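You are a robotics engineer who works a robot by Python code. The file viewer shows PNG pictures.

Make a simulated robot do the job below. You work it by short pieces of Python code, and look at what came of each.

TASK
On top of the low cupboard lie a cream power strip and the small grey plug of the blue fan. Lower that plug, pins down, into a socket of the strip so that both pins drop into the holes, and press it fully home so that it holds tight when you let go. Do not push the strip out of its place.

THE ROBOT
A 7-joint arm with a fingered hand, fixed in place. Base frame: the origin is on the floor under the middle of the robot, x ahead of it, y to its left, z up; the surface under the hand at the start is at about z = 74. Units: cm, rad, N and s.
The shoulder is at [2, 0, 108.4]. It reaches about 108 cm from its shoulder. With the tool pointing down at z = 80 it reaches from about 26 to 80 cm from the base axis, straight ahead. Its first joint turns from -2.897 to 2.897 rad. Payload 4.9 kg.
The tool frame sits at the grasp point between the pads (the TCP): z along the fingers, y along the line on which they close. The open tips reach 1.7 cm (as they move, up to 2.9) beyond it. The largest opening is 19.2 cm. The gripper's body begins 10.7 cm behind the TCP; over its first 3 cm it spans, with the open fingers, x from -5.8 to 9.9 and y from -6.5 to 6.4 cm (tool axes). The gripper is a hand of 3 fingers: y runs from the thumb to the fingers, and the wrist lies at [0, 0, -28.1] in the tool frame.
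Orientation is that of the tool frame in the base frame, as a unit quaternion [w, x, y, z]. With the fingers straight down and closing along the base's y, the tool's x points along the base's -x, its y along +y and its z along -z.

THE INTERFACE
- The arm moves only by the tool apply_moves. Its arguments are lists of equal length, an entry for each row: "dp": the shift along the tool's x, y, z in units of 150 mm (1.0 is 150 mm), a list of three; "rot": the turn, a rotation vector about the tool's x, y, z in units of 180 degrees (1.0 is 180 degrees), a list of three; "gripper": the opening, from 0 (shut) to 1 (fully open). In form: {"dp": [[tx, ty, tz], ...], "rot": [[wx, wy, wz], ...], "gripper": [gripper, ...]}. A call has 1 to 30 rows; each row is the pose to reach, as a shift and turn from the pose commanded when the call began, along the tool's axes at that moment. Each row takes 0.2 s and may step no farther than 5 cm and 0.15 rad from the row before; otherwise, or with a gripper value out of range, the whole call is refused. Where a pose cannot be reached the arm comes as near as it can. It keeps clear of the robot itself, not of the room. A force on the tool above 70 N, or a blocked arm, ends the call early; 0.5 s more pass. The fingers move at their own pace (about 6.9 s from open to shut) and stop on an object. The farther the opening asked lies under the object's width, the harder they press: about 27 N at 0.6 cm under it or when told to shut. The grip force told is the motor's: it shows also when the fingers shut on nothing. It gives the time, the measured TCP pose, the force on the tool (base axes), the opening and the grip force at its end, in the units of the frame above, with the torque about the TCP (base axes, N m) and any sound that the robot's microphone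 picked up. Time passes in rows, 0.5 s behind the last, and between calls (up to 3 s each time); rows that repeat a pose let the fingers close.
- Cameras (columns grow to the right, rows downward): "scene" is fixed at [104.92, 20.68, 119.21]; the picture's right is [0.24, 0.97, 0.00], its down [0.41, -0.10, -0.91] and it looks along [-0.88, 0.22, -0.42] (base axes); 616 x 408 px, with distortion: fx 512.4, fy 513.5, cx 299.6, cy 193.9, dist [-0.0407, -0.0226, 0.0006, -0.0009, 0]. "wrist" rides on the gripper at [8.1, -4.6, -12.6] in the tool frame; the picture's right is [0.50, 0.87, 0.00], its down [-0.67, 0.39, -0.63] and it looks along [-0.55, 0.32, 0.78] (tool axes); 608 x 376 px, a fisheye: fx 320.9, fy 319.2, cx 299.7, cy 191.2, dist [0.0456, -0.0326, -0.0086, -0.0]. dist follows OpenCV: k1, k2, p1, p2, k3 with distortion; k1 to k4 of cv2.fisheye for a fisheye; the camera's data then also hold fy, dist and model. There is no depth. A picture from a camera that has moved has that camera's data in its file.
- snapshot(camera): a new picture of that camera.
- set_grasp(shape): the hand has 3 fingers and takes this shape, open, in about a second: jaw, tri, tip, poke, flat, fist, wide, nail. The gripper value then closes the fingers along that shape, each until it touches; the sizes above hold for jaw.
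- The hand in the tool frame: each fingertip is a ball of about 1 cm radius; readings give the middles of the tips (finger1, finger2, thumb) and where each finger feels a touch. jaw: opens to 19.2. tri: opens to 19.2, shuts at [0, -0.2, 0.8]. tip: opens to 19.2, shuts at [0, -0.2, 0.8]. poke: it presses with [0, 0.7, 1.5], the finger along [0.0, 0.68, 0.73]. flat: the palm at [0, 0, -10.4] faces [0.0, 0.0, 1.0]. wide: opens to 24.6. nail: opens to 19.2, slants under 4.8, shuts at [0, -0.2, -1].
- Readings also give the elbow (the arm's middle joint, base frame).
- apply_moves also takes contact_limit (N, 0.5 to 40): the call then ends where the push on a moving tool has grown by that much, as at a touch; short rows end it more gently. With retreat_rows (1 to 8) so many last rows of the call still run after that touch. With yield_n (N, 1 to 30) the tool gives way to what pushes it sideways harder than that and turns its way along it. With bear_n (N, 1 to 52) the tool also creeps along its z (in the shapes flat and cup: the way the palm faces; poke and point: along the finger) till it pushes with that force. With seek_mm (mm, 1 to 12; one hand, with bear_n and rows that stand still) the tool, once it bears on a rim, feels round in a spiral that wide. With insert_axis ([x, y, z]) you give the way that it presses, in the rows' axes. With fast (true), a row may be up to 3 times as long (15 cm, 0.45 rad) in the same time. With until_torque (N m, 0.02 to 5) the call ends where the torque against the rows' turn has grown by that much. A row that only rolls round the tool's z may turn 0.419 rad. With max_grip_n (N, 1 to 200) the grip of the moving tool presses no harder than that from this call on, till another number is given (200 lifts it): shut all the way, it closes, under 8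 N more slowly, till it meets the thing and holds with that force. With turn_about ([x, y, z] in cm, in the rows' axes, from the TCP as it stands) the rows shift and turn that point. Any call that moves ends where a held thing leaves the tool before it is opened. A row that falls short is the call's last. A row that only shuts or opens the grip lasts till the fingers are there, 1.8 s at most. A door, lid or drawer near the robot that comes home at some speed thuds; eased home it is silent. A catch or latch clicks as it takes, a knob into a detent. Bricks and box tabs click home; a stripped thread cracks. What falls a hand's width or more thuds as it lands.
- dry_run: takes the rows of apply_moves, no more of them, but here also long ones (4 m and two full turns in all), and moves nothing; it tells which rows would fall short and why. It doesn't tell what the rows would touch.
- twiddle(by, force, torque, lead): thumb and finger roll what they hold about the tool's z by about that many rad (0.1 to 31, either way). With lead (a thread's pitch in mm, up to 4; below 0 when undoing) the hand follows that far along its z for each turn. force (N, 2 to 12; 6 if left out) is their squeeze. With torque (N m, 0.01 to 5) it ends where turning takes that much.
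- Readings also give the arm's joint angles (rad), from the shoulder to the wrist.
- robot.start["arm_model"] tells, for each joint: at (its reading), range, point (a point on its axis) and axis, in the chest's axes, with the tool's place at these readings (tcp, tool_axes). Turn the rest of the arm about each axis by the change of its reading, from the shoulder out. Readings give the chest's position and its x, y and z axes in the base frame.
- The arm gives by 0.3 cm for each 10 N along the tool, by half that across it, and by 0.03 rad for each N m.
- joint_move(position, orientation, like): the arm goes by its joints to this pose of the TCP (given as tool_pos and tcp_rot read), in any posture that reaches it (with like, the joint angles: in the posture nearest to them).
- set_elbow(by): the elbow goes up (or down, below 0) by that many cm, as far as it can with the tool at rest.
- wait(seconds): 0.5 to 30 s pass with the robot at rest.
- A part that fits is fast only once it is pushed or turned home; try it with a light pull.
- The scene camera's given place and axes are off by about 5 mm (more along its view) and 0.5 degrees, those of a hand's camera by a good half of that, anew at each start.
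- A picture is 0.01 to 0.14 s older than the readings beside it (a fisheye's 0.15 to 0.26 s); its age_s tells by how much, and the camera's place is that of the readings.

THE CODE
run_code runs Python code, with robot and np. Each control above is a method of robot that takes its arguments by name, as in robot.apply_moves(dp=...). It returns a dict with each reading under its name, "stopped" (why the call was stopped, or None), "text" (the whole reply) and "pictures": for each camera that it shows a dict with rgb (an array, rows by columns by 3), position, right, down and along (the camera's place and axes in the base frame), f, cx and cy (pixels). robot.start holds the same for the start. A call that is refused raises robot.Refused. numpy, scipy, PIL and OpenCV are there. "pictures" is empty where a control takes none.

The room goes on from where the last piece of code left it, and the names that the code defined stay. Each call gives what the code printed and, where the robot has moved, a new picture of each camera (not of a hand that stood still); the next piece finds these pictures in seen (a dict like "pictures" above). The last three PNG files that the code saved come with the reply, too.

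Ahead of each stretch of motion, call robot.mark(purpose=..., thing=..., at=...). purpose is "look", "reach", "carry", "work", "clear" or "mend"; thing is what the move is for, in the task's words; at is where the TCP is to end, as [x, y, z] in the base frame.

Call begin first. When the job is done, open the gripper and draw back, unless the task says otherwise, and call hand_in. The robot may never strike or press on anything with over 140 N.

Request:
begin()

```text
The code runs in /workdir/runs/start0.
t: 0.0
tool_pos: [51.66, 36.36, 96.5]
tcp_rot: [0.001, 0.0, 1.0, -0.001]
ft_force: [0.1, 0.6, 0.6]
moment: [-0.01, 0.01, 0.02]
opening: 19.17
grip_force: 0.0
shape: jaw
fingertips: [[9.1, 5.34, 0.81], [-9.11, 5.27, 0.87], [-0.03, -10.56, 0.78]]
joint angles: [-0.744, 0.436, 0.145, 1.398, 0.0, 1.162, -0.827]
elbow: [17.65, 14.3, 137.85]
chest position: [-0.01, -0.1, 108.41]
chest axes: [[1.0, 0.0, -0.0001], [0.0, 1.0, -0.0001], [0.0001, 0.0001, 1.0]]
at 0 s; pictures: scene, wrist
```

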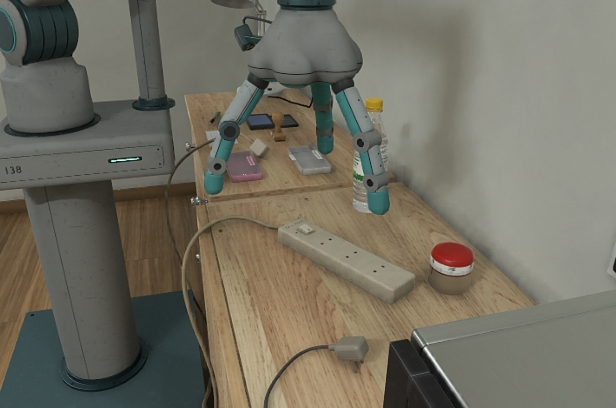

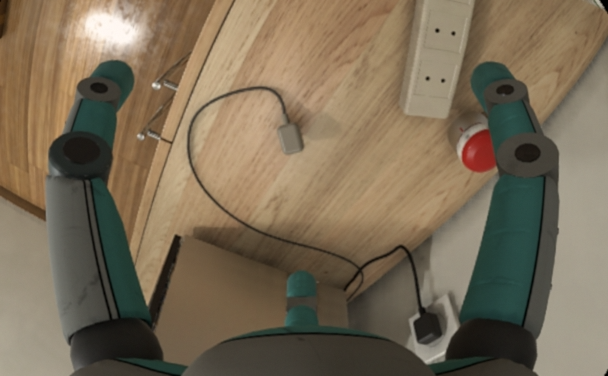

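```python
import cv2, json
from PIL import Image
S=robot.start
for k,v in S.items():
    if k not in('pictures',): print(k, v)
for c,p in S['pictures'].items():
    print(c,{k:(v if k!='rgb' else v.shape) for k,v in p.items()})
def crop(p,box,s,name):
    im=Image.fromarray(p['rgb']).crop(box); im=im.resize((im.width*s,im.height*s),Image.BICUBIC); im.save(name)
crop(S['pictures']['scene'],(250,200,490,400),5,'a.png')
crop(S['pictures']['wrist'],(240,0,520,200),4,'b.png')
```

```text
stopped None
text t: 0.0
tool_pos: [51.66, 36.36, 96.5]
tcp_rot: [0.001, 0.0, 1.0, -0.001]
ft_force: [0.1, 0.6, 0.6]
moment: [-0.01, 0.01, 0.02]
opening: 19.17
grip_force: 0.0
shape: jaw
fingertips: [[9.1, 5.34, 0.81], [-9.11, 5.27, 0.87], [-0.03, -10.56, 0.78]]
joint angles: [-0.744, 0.436, 0.145, 1.398, 0.0, 1.162, -0.827]
elbow: [17.65, 14.3, 137.85]
chest position: [-0.01, -0.1, 108.41]
chest axes: [[1.0, 0.0, -0.0001], [0.0, 1.0, -0.0001], [0.0001, 0.0001, 1.0]]
t 0.0
tool_pos [51.66, 36.36, 96.5]
tcp_rot [0.001, 0.0, 1.0, -0.001]
ft_force [0.1, 0.6, 0.6]
moment [-0.01, 0.01, 0.02]
opening 19.17
grip_force 0.0
shape jaw
fingertips [[9.1, 5.34, 0.81], [-9.11, 5.27, 0.87], [-0.03, -10.56, 0.78]]
joint angles [-0.744, 0.436, 0.145, 1.398, 0.0, 1.162, -0.827]
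elbow [17.65, 14.3, 137.85]
chest position [-0.01, -0.1, 108.41]
chest axes [[1.0, 0.0, -0.0001], [0.0, 1.0, -0.0001], [0.0001, 0.0001, 1.0]]
arm_model {'at': [-0.74334, 0.43668, 0.14451, 1.39818, -0.00017, 1.16221, -0.82746], 'range': [[-2.86234, 2.86234], [-1.46608, 2.05949], [-0.45379, 1.65806], [0.03491, 2.56563], [-2.86234, 2.86234], [-2.00713, 2.00713], [-3.00197, 3.00197]], 'point': [[1.99, -0.01, -17.32], [1.99, -0.01, 0.02], [7.62, 5.17, 16.41], [17.37, 14.13, 29.36], [27.64, 23.56, 27.64], [51.61, 36.33, 16.26], [51.61, 36.33, 9.26]], 'axis': [[0.0001, 0.0001, -1.0], [-0.6768, 0.7362, 0.0], [-0.6768, 0.7362, 0.0], [-0.6768, 0.7362, 0.0], [0.6756, 0.6211, -0.3972], [-0.6768, 0.7362, -0.0001], [0.0001, 0.0, -1.0]], 'slides': [False, False, False, False, False, False, False], 'tcp': [51.61, 36.33, -11.85], 'tool_axes': [[-1.0, 0.0, -0.0001], [0.0, 1.0, 0.0], [0.0001, 0.0, -1.0]]}
scene {'position': array([104.92,  20.68, 119.21]), 'right': array([0.2413, 0.9705, 0.    ]), 'down': array([ 0.4099, -0.1019, -0.9064]), 'along': array([-0.8796,  0.2187, -0.4224]), 'f': 512.4, 'cx': 299.6, 'cy': 193.9, 'fy': 513.5, 'dist': array([-0.0407, -0.0226,  0.0006, -0.0009,  0.    ]), 'model': 'radial', 'age_s': 0.03, 'rgb': (408, 616, 3)}
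wrist {'position': array([ 43.51,  31.59, 109.18]), 'right': array([-4.992e-01,  8.664e-01,  5.000e-04]), 'down': array([0.6719, 0.3868, 0.6316]), 'along': array([ 0.5472,  0.3157, -0.7753]), 'f': 320.9, 'cx': 299.7, 'cy': 191.2, 'fy': 319.2, 'dist': array([ 0.0456, -0.0326, -0.0086, -0.    ]), 'model': 'fisheye', 'age_s': 0.192, 'rgb': (376, 608, 3)}
at 0 s; pictures: a.png, b.png
```

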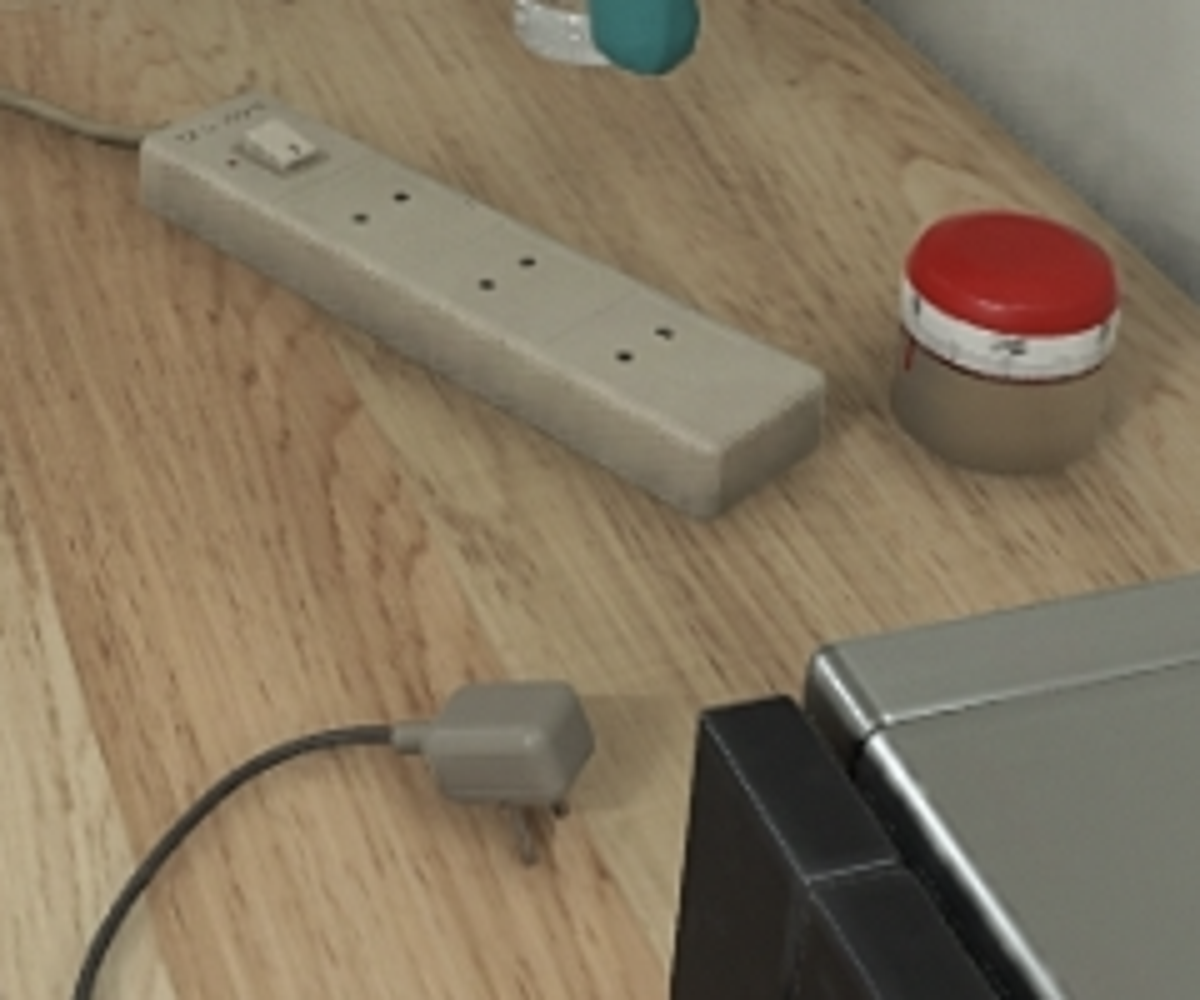

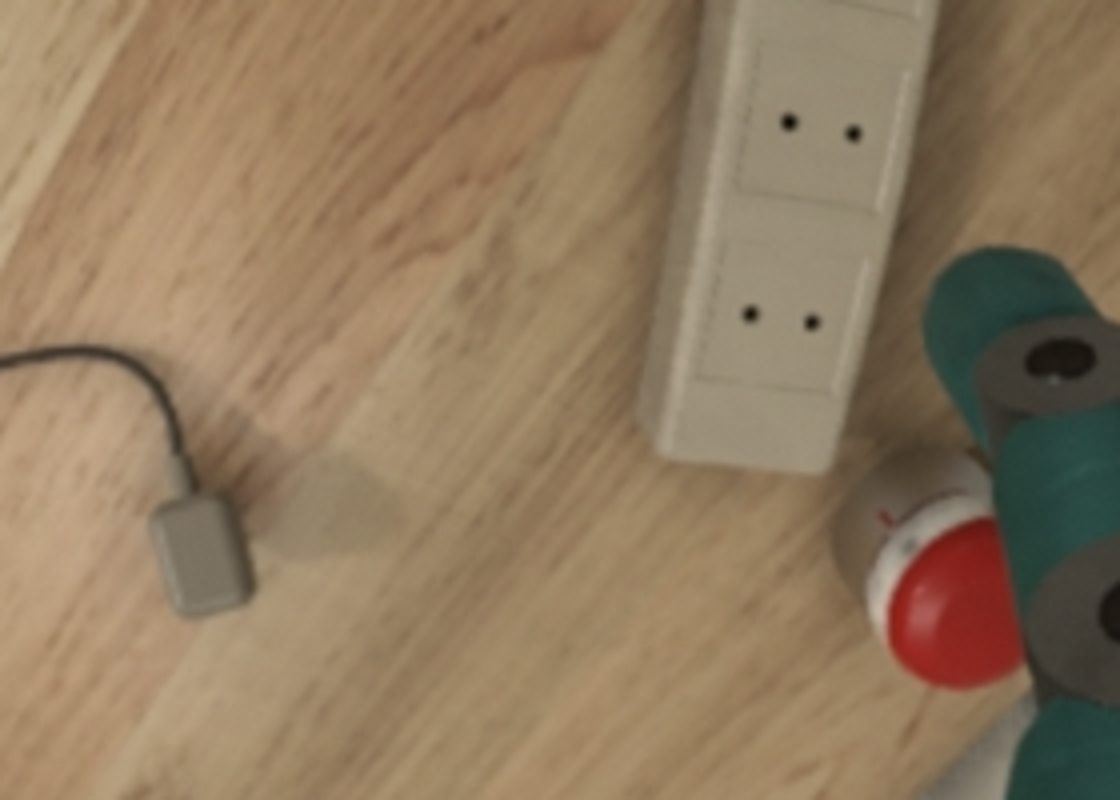

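```python
from scipy.spatial.transform import Rotation as Rot
def ray(p,uv):
    K=np.array([[p['f'],0,p['cx']],[0,p['fy'],p['cy']],[0,0,1.]])
    uv=np.array(uv,float).reshape(-1,1,2)
    if p['model']=='fisheye': n=cv2.fisheye.undistortPoints(uv,K,np.array(p['dist'],float))
    else: n=cv2.undistortPoints(uv,K,np.array(p['dist'],float))
    n=n.reshape(-1,2)
    d=n[:,:1]*p['right']+n[:,1:]*p['down']+p['along']
    d/=np.linalg.norm(d,axis=1,keepdims=True)
    return d if len(d)>1 else d[0]
def proj(p,X):
    X=np.array(X,float).reshape(-1,3)-p['position']
    c=np.stack([X@p['right'],X@p['down'],X@p['along']],1)
    K=np.array([[p['f'],0,p['cx']],[0,p['fy'],p['cy']],[0,0,1.]])
    if p['model']=='fisheye': u,_=cv2.fisheye.projectPoints(c.reshape(-1,1,3),np.zeros(3),np.zeros(3),K,np.array(p['dist'],float))
    else: u,_=cv2.projectPoints(c,np.zeros(3),np.zeros(3),K,np.array(p['dist'],float))
    return u.reshape(-1,2)
def onz(p,uv,z):
    d=ray(p,uv); return p['position']+d*(z-p['position'][2])/d[2]
def tri(obs):
    A=np.zeros((3,3));b=np.zeros(3);L=[]
    for p,uv in obs:
        d=ray(p,uv);M=np.eye(3)-np.outer(d,d);A+=M;b+=M@p['position'];L.append((M,p['position']))
    X=np.linalg.solve(A,b)
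    return X,[round(float(np.linalg.norm(M@(X-o))),2) for M,o in L]
def avg(cam,n=6):
    ps=[robot.snapshot(camera=cam)['pictures'][cam] for i in range(n)]
    p=dict(ps[-1]); p['rgb']=np.mean([q['rgb'].astype(float) for q in ps],0).round().astype(np.uint8); return p
s0=avg('scene');w0=avg('wrist')
def crop(p,box,s,name,gain=1,marks=None):
    a=p['rgb'][box[1]:box[3],box[0]:box[2]]
    a=cv2.resize(a,None,fx=s,fy=s,interpolation=cv2.INTER_CUBIC)
    if gain!=1: a=np.clip((a.astype(float)-a.mean())*gain+128,0,255).astype(np.uint8)
    a=np.ascontiguousarray(a)
    st=10 if s>5 else 20
    for x in range((box[0]//st+1)*st,box[2],st):
        X=int((x-box[0]+.5)*s);cv2.line(a,(X,0),(X,8),(255,255,0),1);cv2.putText(a,str(x),(X-12,20),0,.4,(255,255,0))
    for y in range((box[1]//st+1)*st,box[3],st):
        Y=int((y-box[1]+.5)*s);cv2.line(a,(0,Y),(8,Y),(255,255,0),1);cv2.putText(a,str(y),(10,Y+4),0,.4,(255,255,0))
    if marks is not None:
        for u in marks: cv2.circle(a,(int((u[0]-box[0]+.5)*s),int((u[1]-box[1]+.5)*s)),1,(0,255,0),-1)
    Image.fromarray(a).save(name)
crop(s0,(315,325,385,385),14,'a.png',1.6)
crop(w0,(260,105,330,165),14,'b.png',1.6)
def f5(x,y): return (250+x/5-.5,200+y/5-.5)
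def f4(x,y): return (240+x/4-.5,y/4-.5)
for a,b in [((624,356),(750,314)),((664,332),(812,322)),((487,284),(789,122)),((527,262),(853,133))]:
    print(tri([(s0,f5(*a)),(w0,f4(*b))]))
print(tri([(s0,f5(395,737)),(w0,f4(178,455))]))
```

```text
(array([45.63411482, 47.57300212, 77.30239015]), [0.83, 0.83])
(array([44.77134605, 49.16782118, 77.36986274]), [0.82, 0.82])
(array([40.92311018, 44.99958648, 77.32793087]), [0.92, 0.92])
(array([40.0700134 , 46.5757344 , 77.40736495]), [0.9, 0.9])
(array([57.94159616, 37.00101547, 75.51160259]), [0.95, 0.95])
at 0 s; pictures: a.png, b.png
```

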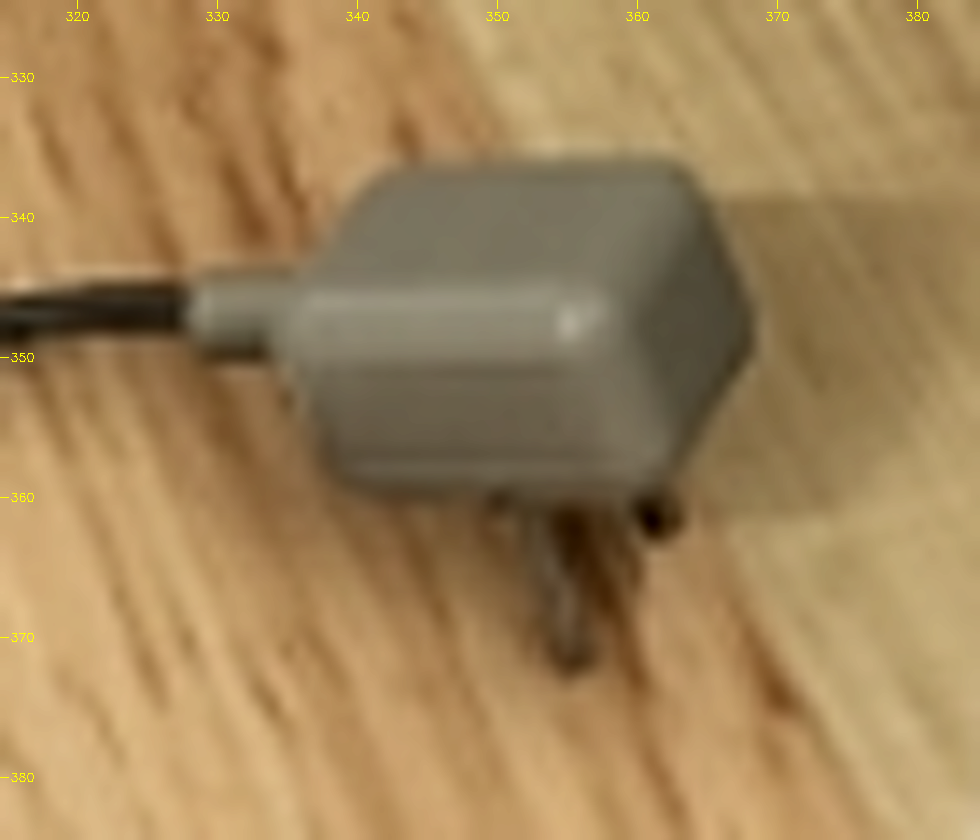

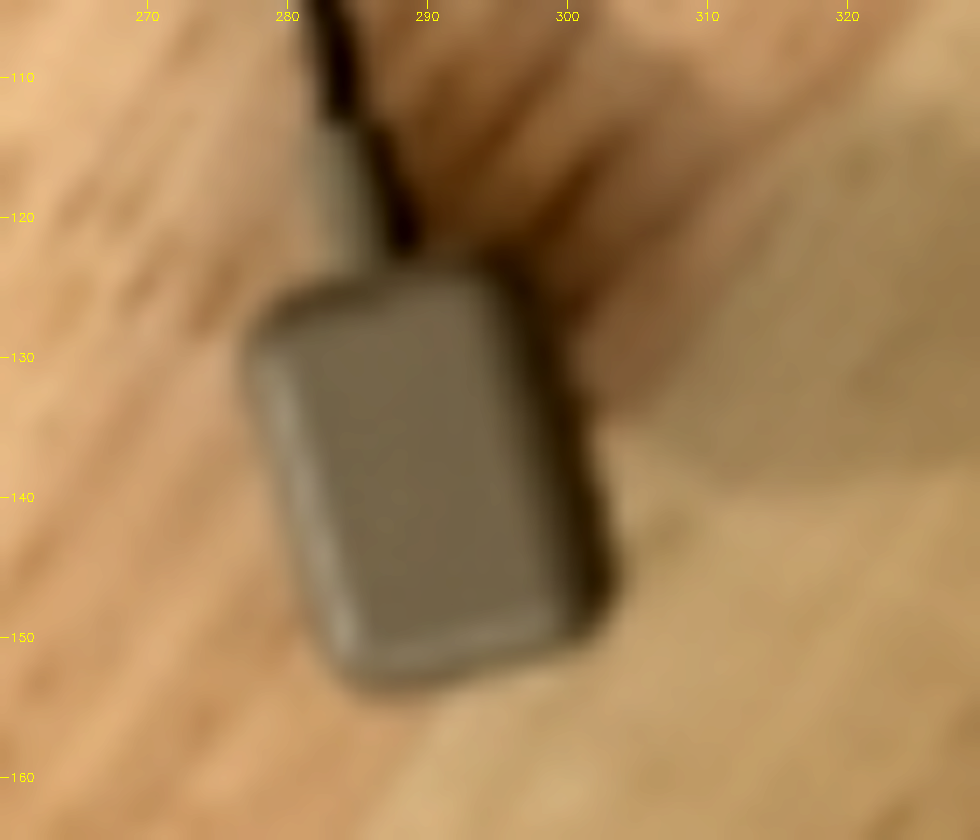

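```python
def RT(r):
    q=r['tcp_rot']; return Rot.from_quat([q[1],q[2],q[3],q[0]]).as_matrix(), np.array(r['tool_pos'],float)
R0,P0=RT(S)
tips=np.array(S['fingertips'])@R0.T+P0
print(tips); us=proj(s0,tips); uw=proj(w0,tips); print(us,uw)
crop(s0,(180,110,420,230),5,'a.png',marks=us)
crop(w0,(0,0,608,376),2,'b.png',marks=uw)
def ortho(p,z,x0=25,x1=80,y0=20,y1=65,s=14):
    xs=np.arange(x0,x1,1/s);ys=np.arange(y1,y0,-1/s)
    X,Y=np.meshgrid(xs,ys);u=proj(p,np.stack([X.ravel(),Y.ravel(),np.full(X.size,z)],1)).reshape(*X.shape,2).astype(np.float32)
    return cv2.remap(p['rgb'],u[...,0],u[...,1],cv2.INTER_CUBIC)
def grid(a,x0=25,x1=80,y0=20,y1=65,s=14,st=5):
    a=a.copy()
    for x in range(x0,x1,st):
        for y in range(y0,y1,st):
            cv2.drawMarker(a,(int((x-x0)*s),int((y1-y)*s)),(0,0,255),0,6)
        cv2.putText(a,str(x),(int((x-x0)*s),12),0,.4,(0,0,255))
    for y in range(y0,y1,st): cv2.putText(a,str(y),(2,int((y1-y)*s)),0,.4,(0,0,255))
    return a
Image.fromarray(np.hstack([grid(ortho(s0,74)),grid(ortho(w0,74))])).save('c.png')
```

```text
[[42.56164888 41.69835112 95.6611233 ]
 [60.77173232 41.62826768 95.63768346]
 [51.69153882 25.79846118 95.74118308]]
[[339.07336389 146.89794235]
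 [392.33725724 204.81153995]
 [229.86701443 184.43339004]] [[491.52591772  82.27659577]
 [300.69267152 284.4864449 ]
 [108.79852397  82.1501944 ]]
at 0 s; pictures: a.png, b.png, c.png
```

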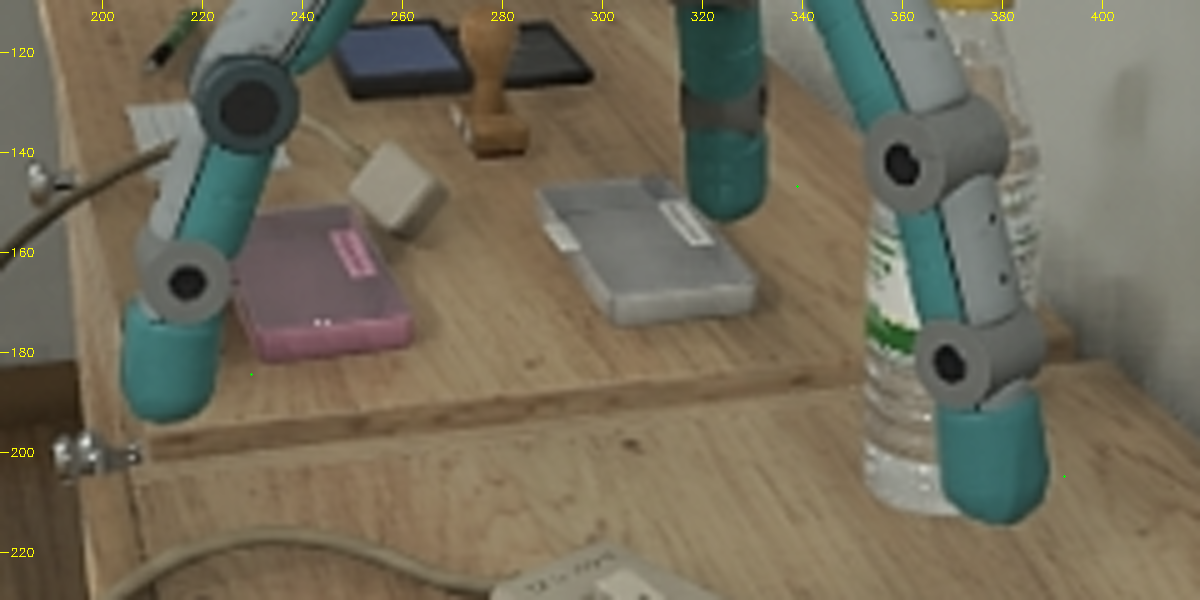

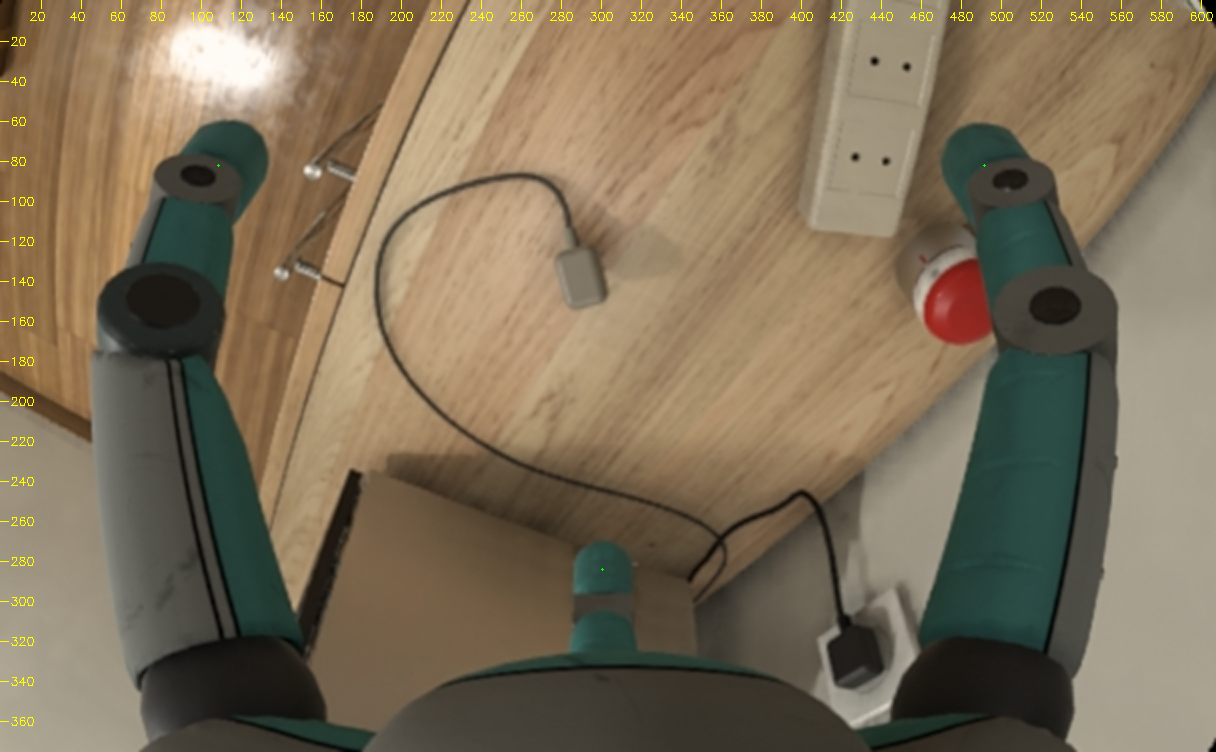

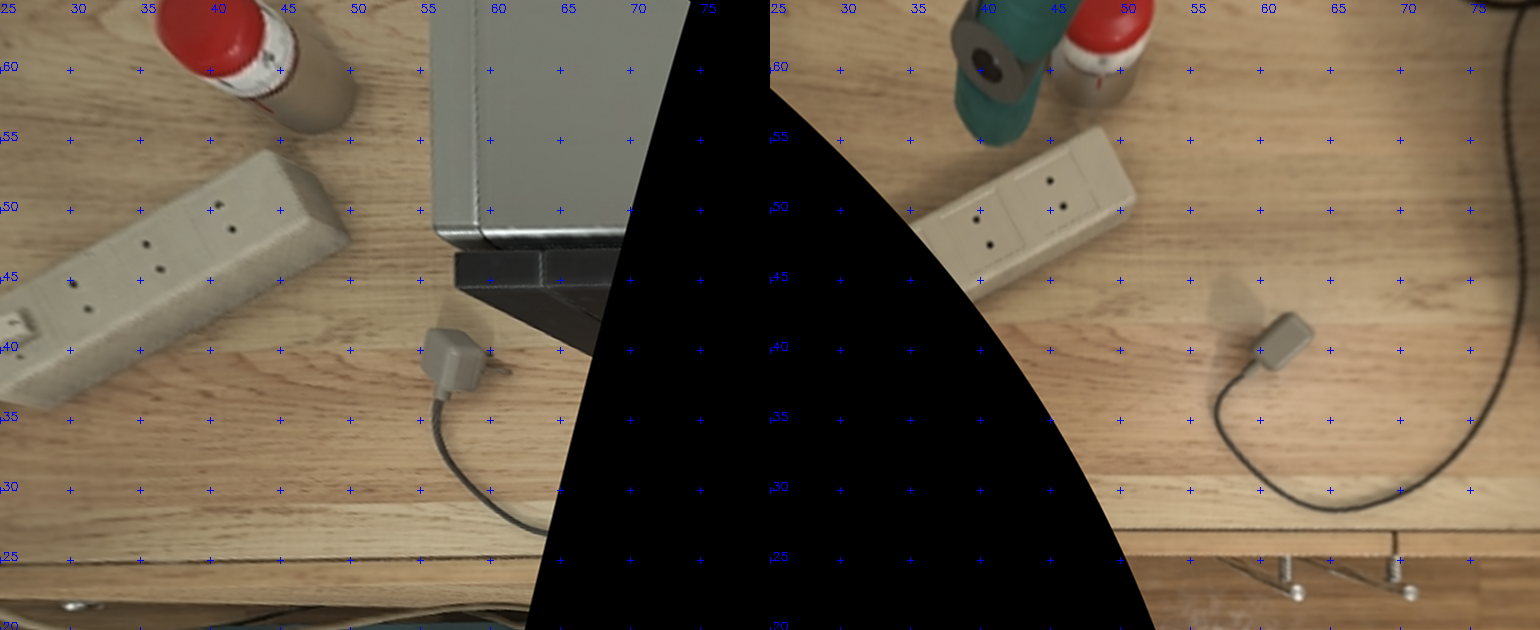

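```python
from scipy.optimize import least_squares
def dark(p,uv,r=3):
    g=p['rgb'].astype(float).mean(2);u=np.array(uv,float)
    for i in range(4):
        x,y=int(round(u[0])),int(round(u[1]));w=g[y-r:y+r+1,x-r:x+r+1]
        bg=np.median(np.r_[w[0],w[-1],w[:,0],w[:,-1]]);m=np.clip(bg-w-0.15*(bg-w.min()),0,None)
        Y,X=np.mgrid[y-r:y+r+1,x-r:x+r+1];u=np.array([(m*X).sum(),(m*Y).sum()])/m.sum()
    return u
hs=[dark(s0,f5(*a)) for a in [(624,356),(664,332),(487,284),(527,262),(360,217),(401,197)]]
hw=[dark(w0,f4(*a),4) for a in [(750,314),(812,322),(789,122),(853,133)]]
print(np.round(hs,2),np.round(hw,2))
def adj(p,x,R=np.eye(3)):
    q=dict(p);M=Rot.from_rotvec(R@x[3:6]).as_matrix()
    q['position']=p['position']+R@x[:3]
    for k in('right','down','along'): q[k]=M@p[k]
    return q
ts=np.array([(325,146.2),(378.7,204.5),(213.2,185)]);tw=np.array([(491,82),(301,284),(113,80)])
def res(x,extra=[]):
    s=adj(s0,x[:6]);w=adj(w0,x[6:12],R0);H=x[12:24].reshape(4,3)
    r=[x[:3]/.6,x[3:6]/.01,x[6:9]/.25,x[9:12]/.005,((proj(s,tips)-ts)/1).ravel(),((proj(w,tips)-tw)/2.5).ravel(),
       ((proj(s,H)-np.array(hs[:4]))/.3).ravel(),((proj(w,H)-np.array(hw))/.3).ravel(),(H[:,2]-H[:,2].mean())/.02,[(x[24]-74)/.5]]
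    for a,b in extra: r.append((onz(s,a,x[24])-onz(w,b,x[24]))[:2]/[.3,.1])
    return np.concatenate(r)
x0=np.r_[np.zeros(12),[45.6,48,77.3,44.8,50,77.3,41,45.5,77.3,40,47,77.3],74]
o=least_squares(res,x0);print(o.cost,np.round(o.x,3))
cal=o.x;s=adj(s0,cal[:6]);w=adj(w0,cal[6:12],R0)
print(proj(s,tips)-ts,proj(w,tips)-tw)
kw=dict(x0=40,x1=68,y0=24,y1=56,s=26)
Image.fromarray(np.hstack([grid(ortho(s,74,**kw),**kw),grid(ortho(w,74,**kw),**kw)])).save('c.png')
```

```text
[[374.43 270.86]
 [382.46 266.14]
 [346.91 256.47]
 [355.06 252.  ]
 [321.68 243.22]
 [329.82 238.94]] [[427.19  78.09]
 [442.54  80.24]
 [436.85  30.12]
 [452.93  33.  ]]
4.136465703115924 [-4.3800e-01  7.8000e-01 -3.0400e-01  3.0000e-03 -0.0000e+00 -1.8000e-02
 -3.4000e-02 -6.8000e-02 -1.3500e-01  2.0000e-03 -0.0000e+00 -1.0000e-03
  4.5758e+01  4.8792e+01  7.6715e+01  4.4882e+01  5.0462e+01  7.6715e+01
  4.0915e+01  4.6224e+01  7.6714e+01  4.0014e+01  4.7896e+01  7.6715e+01
  7.4000e+01]
[[ 0.25006999  0.23933521]
 [-0.71942467  0.09016699]
 [ 0.64561816 -0.20186482]] [[ 0.74873538  0.08527499]
 [ 0.65674628 -0.74728664]
 [-1.25341536  0.88989178]]
at 0 s; pictures: c.png
```

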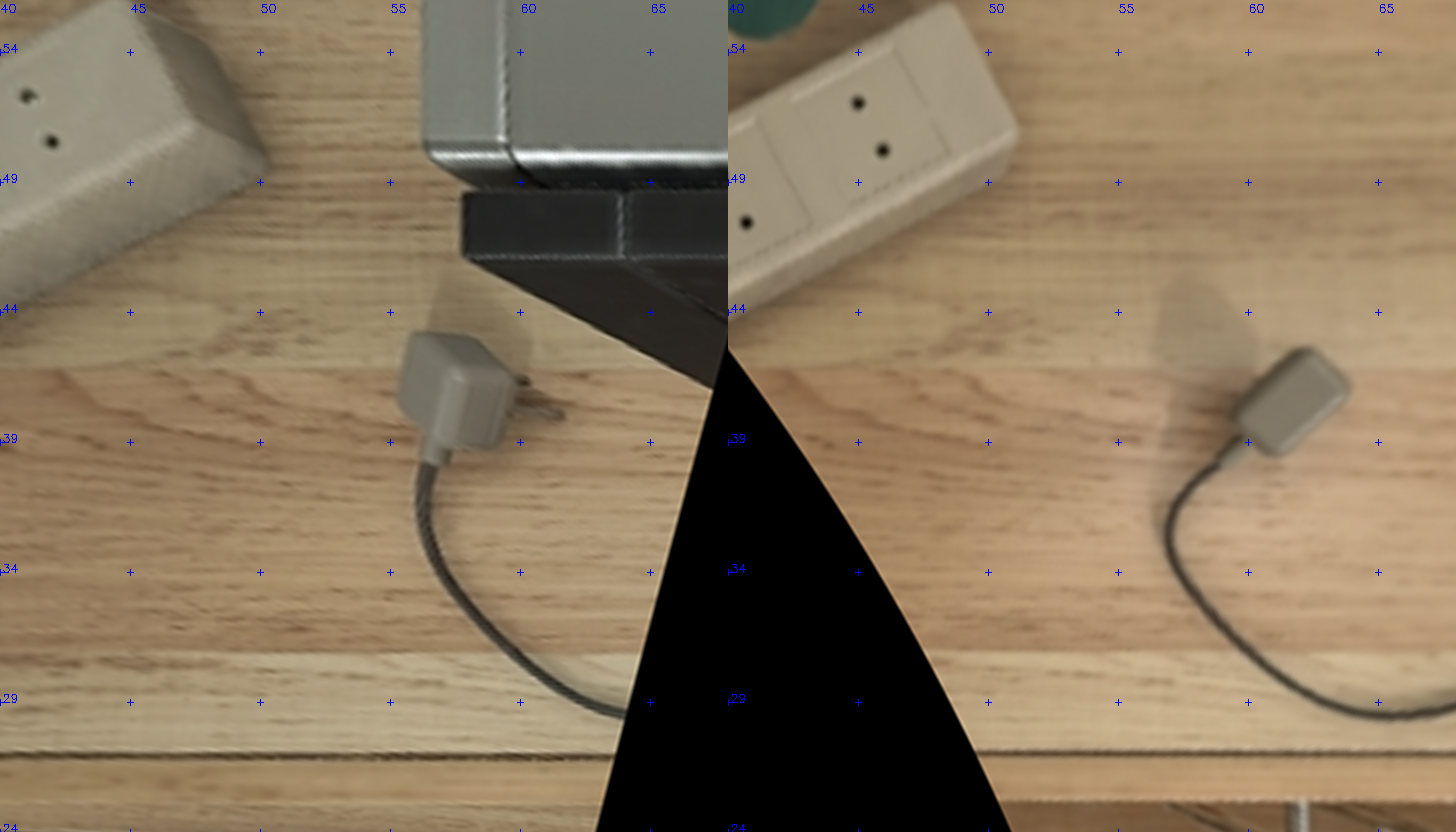

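```python
def hp(a,s1=2.5,s2=14):
    g=a.astype(np.float32).mean(2);return cv2.GaussianBlur(g,(0,0),s1)-cv2.GaussianBlur(g,(0,0),s2)
def match(pa,pb,pts,z=74,h=2.0,sr=1.0,sc=20):
    out=[]
    for (x,y) in pts:
        A=hp(ortho(pa,z,x-h-sr,x+h+sr,y-h-sr,y+h+sr,sc),1.6,10);B=hp(ortho(pb,z,x-h-sr,x+h+sr,y-h-sr,y+h+sr,sc),1.6,10)
        m=int(sr*sc);c=cv2.matchTemplate(B,A[m:-m,m:-m],cv2.TM_CCOEFF_NORMED);_,v,_,l=cv2.minMaxLoc(c)
        if 0<l[0]<2*m and 0<l[1]<2*m:
            sub=lambda a,b,c_:0.5*(a-c_)/(a-2*b+c_)
            dx=(l[0]+sub(*c[l[1],l[0]-1:l[0]+2])-m)/sc;dy=-(l[1]+sub(*c[l[1]-1:l[1]+2,l[0]])-m)/sc
            out.append(((x,y),round(v,2),round(dx,2),round(dy,2),proj(pa,[x,y,z])[0],proj(pb,[x+dx,y+dy,z])[0]))
    return out
M=match(s,w,[(45,41),(48,42),(51,40),(52,44),(49,37),(52,34),(52,30),(53,49),(62,35),(48,39),(53,53),(55,29.5)])
for m in M: print(m[:4])
ex=[(m[4],m[5]) for m in M if m[1]>.7]
o=least_squares(res,cal,args=(ex,));print(o.cost,np.round(o.x,3));cal=o.x;s=adj(s0,cal[:6]);w=adj(w0,cal[6:12],R0)
def c14(box,pts): return np.array([(box[0]+x/14-.5,box[1]+y/14-.5) for x,y in pts])
sil_s=c14((315,325),[(400,167),(500,162),(600,159),(660,160),(695,180),(725,240),(752,300),(755,345),(720,405),(680,470),(640,497),(500,493),(400,492),(345,485),(315,445),(290,380),(335,235),(365,190)])
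sil_w=c14((260,105),[(238,360),(255,320),(300,290),(440,252),(490,245),(530,270),(560,360),(590,470),(618,570),(605,630),(560,660),(480,680),(400,698),(350,690),(315,640),(285,540),(258,450)])
pins_s=c14((315,325),[(570,652),(655,518)])
boot_s=c14((315,325),[(195,315)]);boot_w=c14((260,105),[(345,125)])
def plugR(yaw,tilt,roll=0): return Rot.from_euler('ZYX',[yaw,-tilt,roll]).as_matrix()
from scipy.spatial import ConvexHull
sph=np.array([[np.cos(a)*np.cos(b),np.sin(a)*np.cos(b),np.sin(b)] for a in np.linspace(0,np.pi/2,7) for b in np.linspace(0,np.pi/2,7)])
sg=np.array([[i,j,k] for i in(-1,1) for j in(-1,1) for k in(-1,1)])
def boxpts(h,r): return np.concatenate([(np.array(h)-r+sph*r)*g for g in sg])
def sild(p,X,pts):
    e=ConvexHull(proj(p,X)).equations;return (pts@e[:,:2].T+e[:,2]).max(1)
def pres(x):
    C=x[:3];R=plugR(x[3],x[4]);h=x[5:8];r=x[8];px,pl,bx,bz=x[9:13]
    X=boxpts(h,r)@R.T+C
    pins=np.array([[px,-.95,-h[2]-pl+.2],[px,.95,-h[2]-pl+.2]])@R.T+C;b=np.array([bx,0,bz])@R.T+C
    return np.concatenate([sild(s,X,sil_s)/.4,sild(w,X,sil_w)/.4,(proj(s,pins)-pins_s).ravel()/.5,(proj(s,b)-boot_s).ravel()/.7,(proj(w,b)-boot_w).ravel()/.7,[(pins[0,2]-.2-cal[24])/.1,(r-.4)/.2,(pl-1.9)/.3,px/.5]])
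o=least_squares(pres,[60,39.7,76.3,.8,.4,1.7,1.2,1,.4,0,1.9,-2.8,0]);pm=o.x;print(o.cost,np.round(pm,3),np.degrees(pm[3:5]))
print(np.sqrt(np.diag(np.linalg.inv(o.jac.T@o.jac))).round(3))
R=plugR(*pm[3:5]);X=boxpts(pm[5:8],pm[8])@R.T+pm[:3];print(X[:,2].min(),X[:,2].max())
crop(s0,(315,325,385,385),14,'a.png',1.6,proj(s,X));crop(w0,(260,105,330,165),14,'b.png',1.6,proj(w,X))
```

```text
((45, 41), 0.94, np.float32(0.09), np.float32(0.01))
((48, 42), 0.98, np.float32(0.02), np.float32(0.02))
((51, 40), 0.97, np.float32(0.04), np.float32(0.02))
((52, 44), 0.97, np.float32(0.01), np.float32(0.01))
((49, 37), 0.96, np.float32(-0.01), np.float32(0.03))
((52, 34), 0.94, np.float32(0.01), np.float32(0.05))
((52, 30), 0.98, np.float32(0.04), np.float32(0.07))
((53, 49), 0.86, np.float32(0.04), np.float32(-0.01))
((62, 35), 0.88, np.float32(-0.02), np.float32(0.06))
((48, 39), 0.97, np.float32(0.05), np.float32(0.02))
((53, 53), 0.68, np.float32(0.09), np.float32(-0.04))
((55, 29.5), 0.97, np.float32(0.05), np.float32(0.07))
4.448966554861383 [-5.1000e-01  8.4900e-01 -3.3000e-01  3.0000e-03 -1.0000e-03 -1.8000e-02
 -2.1000e-02 -7.6000e-02 -1.7200e-01  2.0000e-03  0.0000e+00 -1.0000e-03
  4.5747e+01  4.8783e+01  7.6710e+01  4.4870e+01  5.0454e+01  7.6710e+01
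  4.0899e+01  4.6217e+01  7.6707e+01  3.9998e+01  4.7890e+01  7.6708e+01
  7.4022e+01]
6.14578865168357 [ 6.0225e+01  3.9850e+01  7.6591e+01  8.0700e-01  4.1700e-01  1.7430e+00
  1.2330e+00  1.0310e+00  5.0200e-01 -7.0000e-03  1.7770e+00 -3.0760e+00
  1.9600e-01] [46.21412363 23.91028998]
[0.014 0.013 0.018 0.013 0.021 0.024 0.022 0.033 0.066 0.073 0.059 0.067
 0.116]
75.10473441715874 78.07692415864898
at 0 s; pictures: a.png, b.png
```

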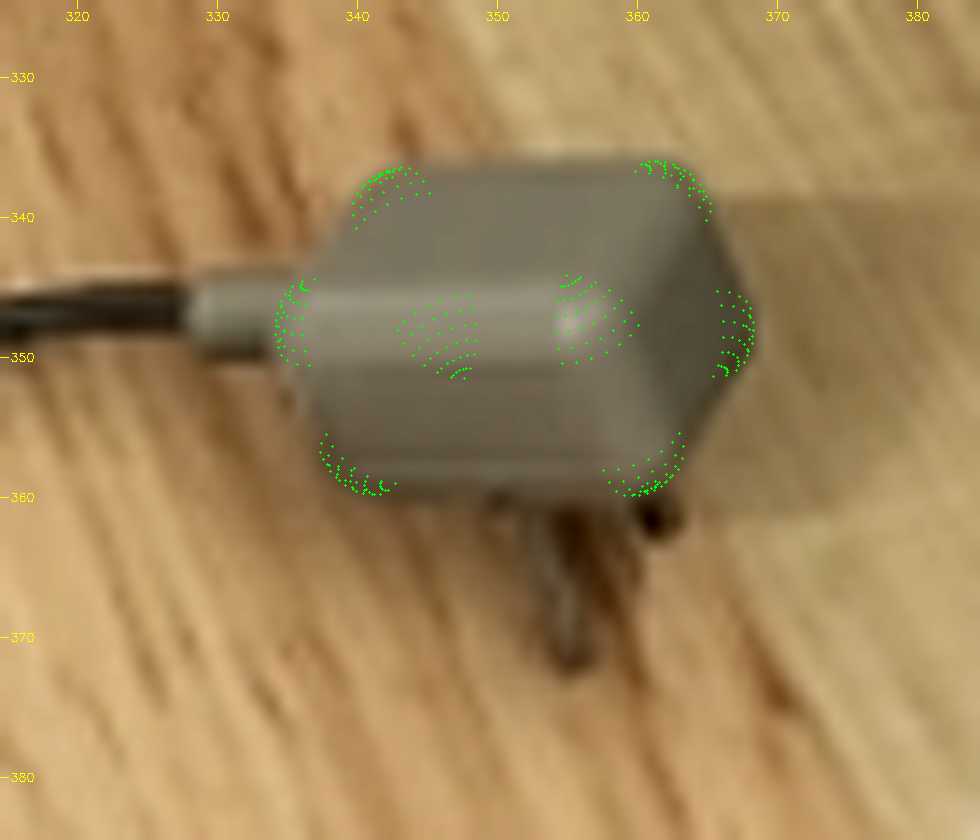

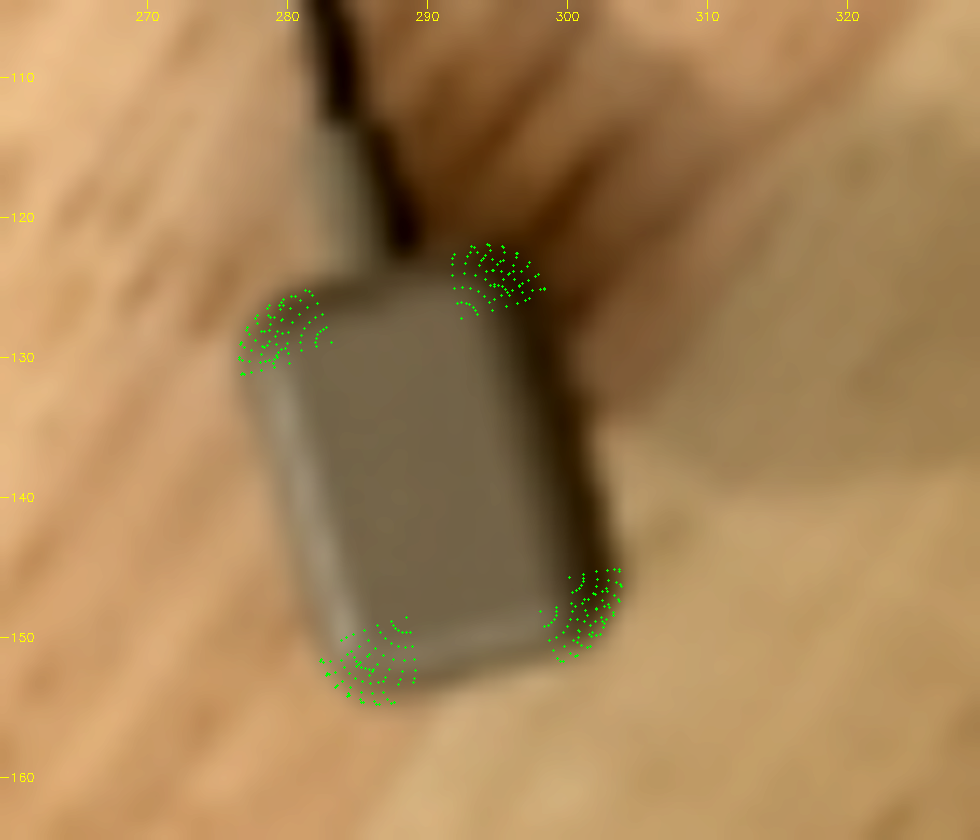

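```python
last=S
def show(r): print(r['text'])
def rows(way,g,n=None,ease=True,base=None):
    R0_,P0_=base if base is not None else RT(last)
    P,R=way
    d=R0_.T@(np.array(P)-P0_);rv=Rot.from_matrix(R0_.T@R).as_rotvec()
    if n is None: n=int(max(2,np.ceil(np.linalg.norm(d)/1.5),np.ceil(np.linalg.norm(rv)/.07)))
    t=np.arange(1,n+1)/n
    if ease: t=t*t*(3-2*t)
    return dict(dp=(t[:,None]*d/15).tolist(),rot=(t[:,None]*rv/np.pi).tolist(),gripper=[float(g)]*n)
def go(P,R,g,n=None,ease=True,**kw):
    global last
    last=robot.apply_moves(**rows((P,R),g,n,ease),**kw);show(last);return last
Mpt=np.array([[-.8660254,.5,0],[.5,.8660254,0],[0,0,-1]])
Rp=plugR(*pm[3:5]);Cp=pm[:3].copy();Rg=Rp@Mpt
Pg=Cp+Rp@[.17,0,1.7];Ppre=Cp+Rp@[.17,0,6.0]
print(Pg,Ppre)
print(robot.dry_run(**rows((Pg,Rg),.3,20))['text'])
robot.mark(purpose='reach',thing='grey plug of the fan',at=Pg.round(1).tolist())
r1=go(Ppre,Rg,5.2/19.2,24)
```

```text
[59.85552868 39.46461107 78.21383927] [58.64956141 38.20641933 82.14481835]
every row is in reach
fingertips at the last pose, as now bent (base frame): [[50.1, 42.6, 75.4], [66.6, 46.7, 81.7], [63.3, 29.9, 75.3]]
t: 5.3
tool_pos: [58.63, 38.3, 82.15]
tcp_rot: [0.162, -0.139, 0.969, 0.127]
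ft_force: [0.2, 0.5, -0.9]
moment: [0.04, 0.03, -0.01]
opening: 5.13
grip_force: 0.0
shape: jaw
fingertips: [[2.94, 1.77, 0.68], [-3.0, 1.79, 0.7], [0.03, -3.62, 0.75]]
joint angles: [-0.67, 0.468, 0.33, 1.522, 0.136, 0.414, -1.299]
elbow: [20.68, 14.43, 134.62]
joints allow a turn about the tool's z of: [4.189, -1.571]
chest position: [-0.01, -0.1, 108.41]
chest axes: [[1.0, 0.0, -0.0001], [0.0, 1.0, -0.0001], [0.0001, 0.0001, 1.0]]
at 5 s; pictures: scene, wrist
```

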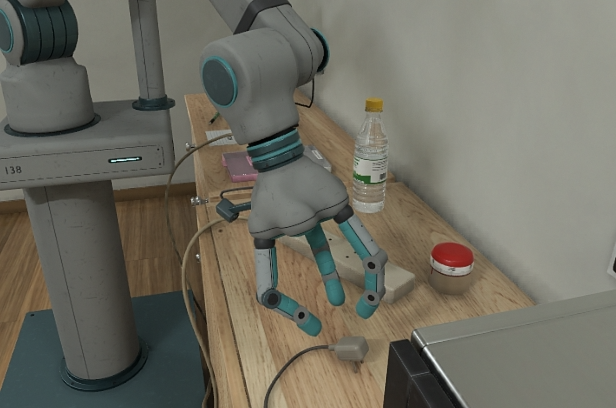

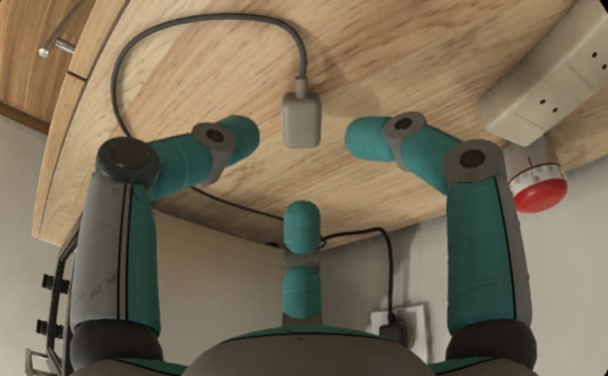

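```python
s1=avg('scene');w1=avg('wrist');R1,P1=RT(r1)
tips1=np.array(r1['fingertips'])@R1.T+P1
s_1=adj(s1,cal[:6]);w_1=adj(w1,cal[6:12],R1)
X=boxpts(pm[5:8],pm[8])@Rp.T+Cp
crop(s1,(290,280,390,380),10,'a.png',1.3,np.r_[proj(s_1,tips1),proj(s_1,X)])
crop(w1,(220,65,400,245),6,'b.png',1.3,np.r_[proj(w_1,tips1),proj(w_1,X)])
crop(w1,(470,20,608,160),7,'c.png',1.3,proj(w_1,cal[12:24].reshape(4,3)))
print(proj(s_1,tips1),proj(w_1,tips1))
for m in match(w,w_1,[(52,44),(49,37),(52,34),(52,30),(62,33),(48,39),(51,40),(66,44)]):print(m[:4])
print((w1['position']-P1)@R1,(w0['position']-P0)@R0)
```

```text
[[337.06023549 296.51161017]
 [364.62171493 307.48581067]
 [313.25203758 325.49496656]] [[362.47416598 136.47356632]
 [301.66840353 212.99656921]
 [237.38311922 132.3232566 ]]
((52, 44), 0.93, np.float32(0.21), np.float32(0.33))
((49, 37), 0.21, np.float32(-0.01), np.float32(0.25))
((52, 34), 0.13, np.float32(-0.82), np.float32(0.83))
((62, 33), 0.91, np.float32(0.41), np.float32(0.32))
((48, 39), 0.15, np.float32(0.51), np.float32(0.36))
((51, 40), 0.52, np.float32(0.14), np.float32(0.34))
((66, 44), 0.6, np.float32(0.37), np.float32(0.53))
[  8.05982146  -4.6127534  -12.80454155] [  8.12463329  -4.79536671 -12.68670927]
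at 5 s; pictures: a.png, b.png, c.png
```

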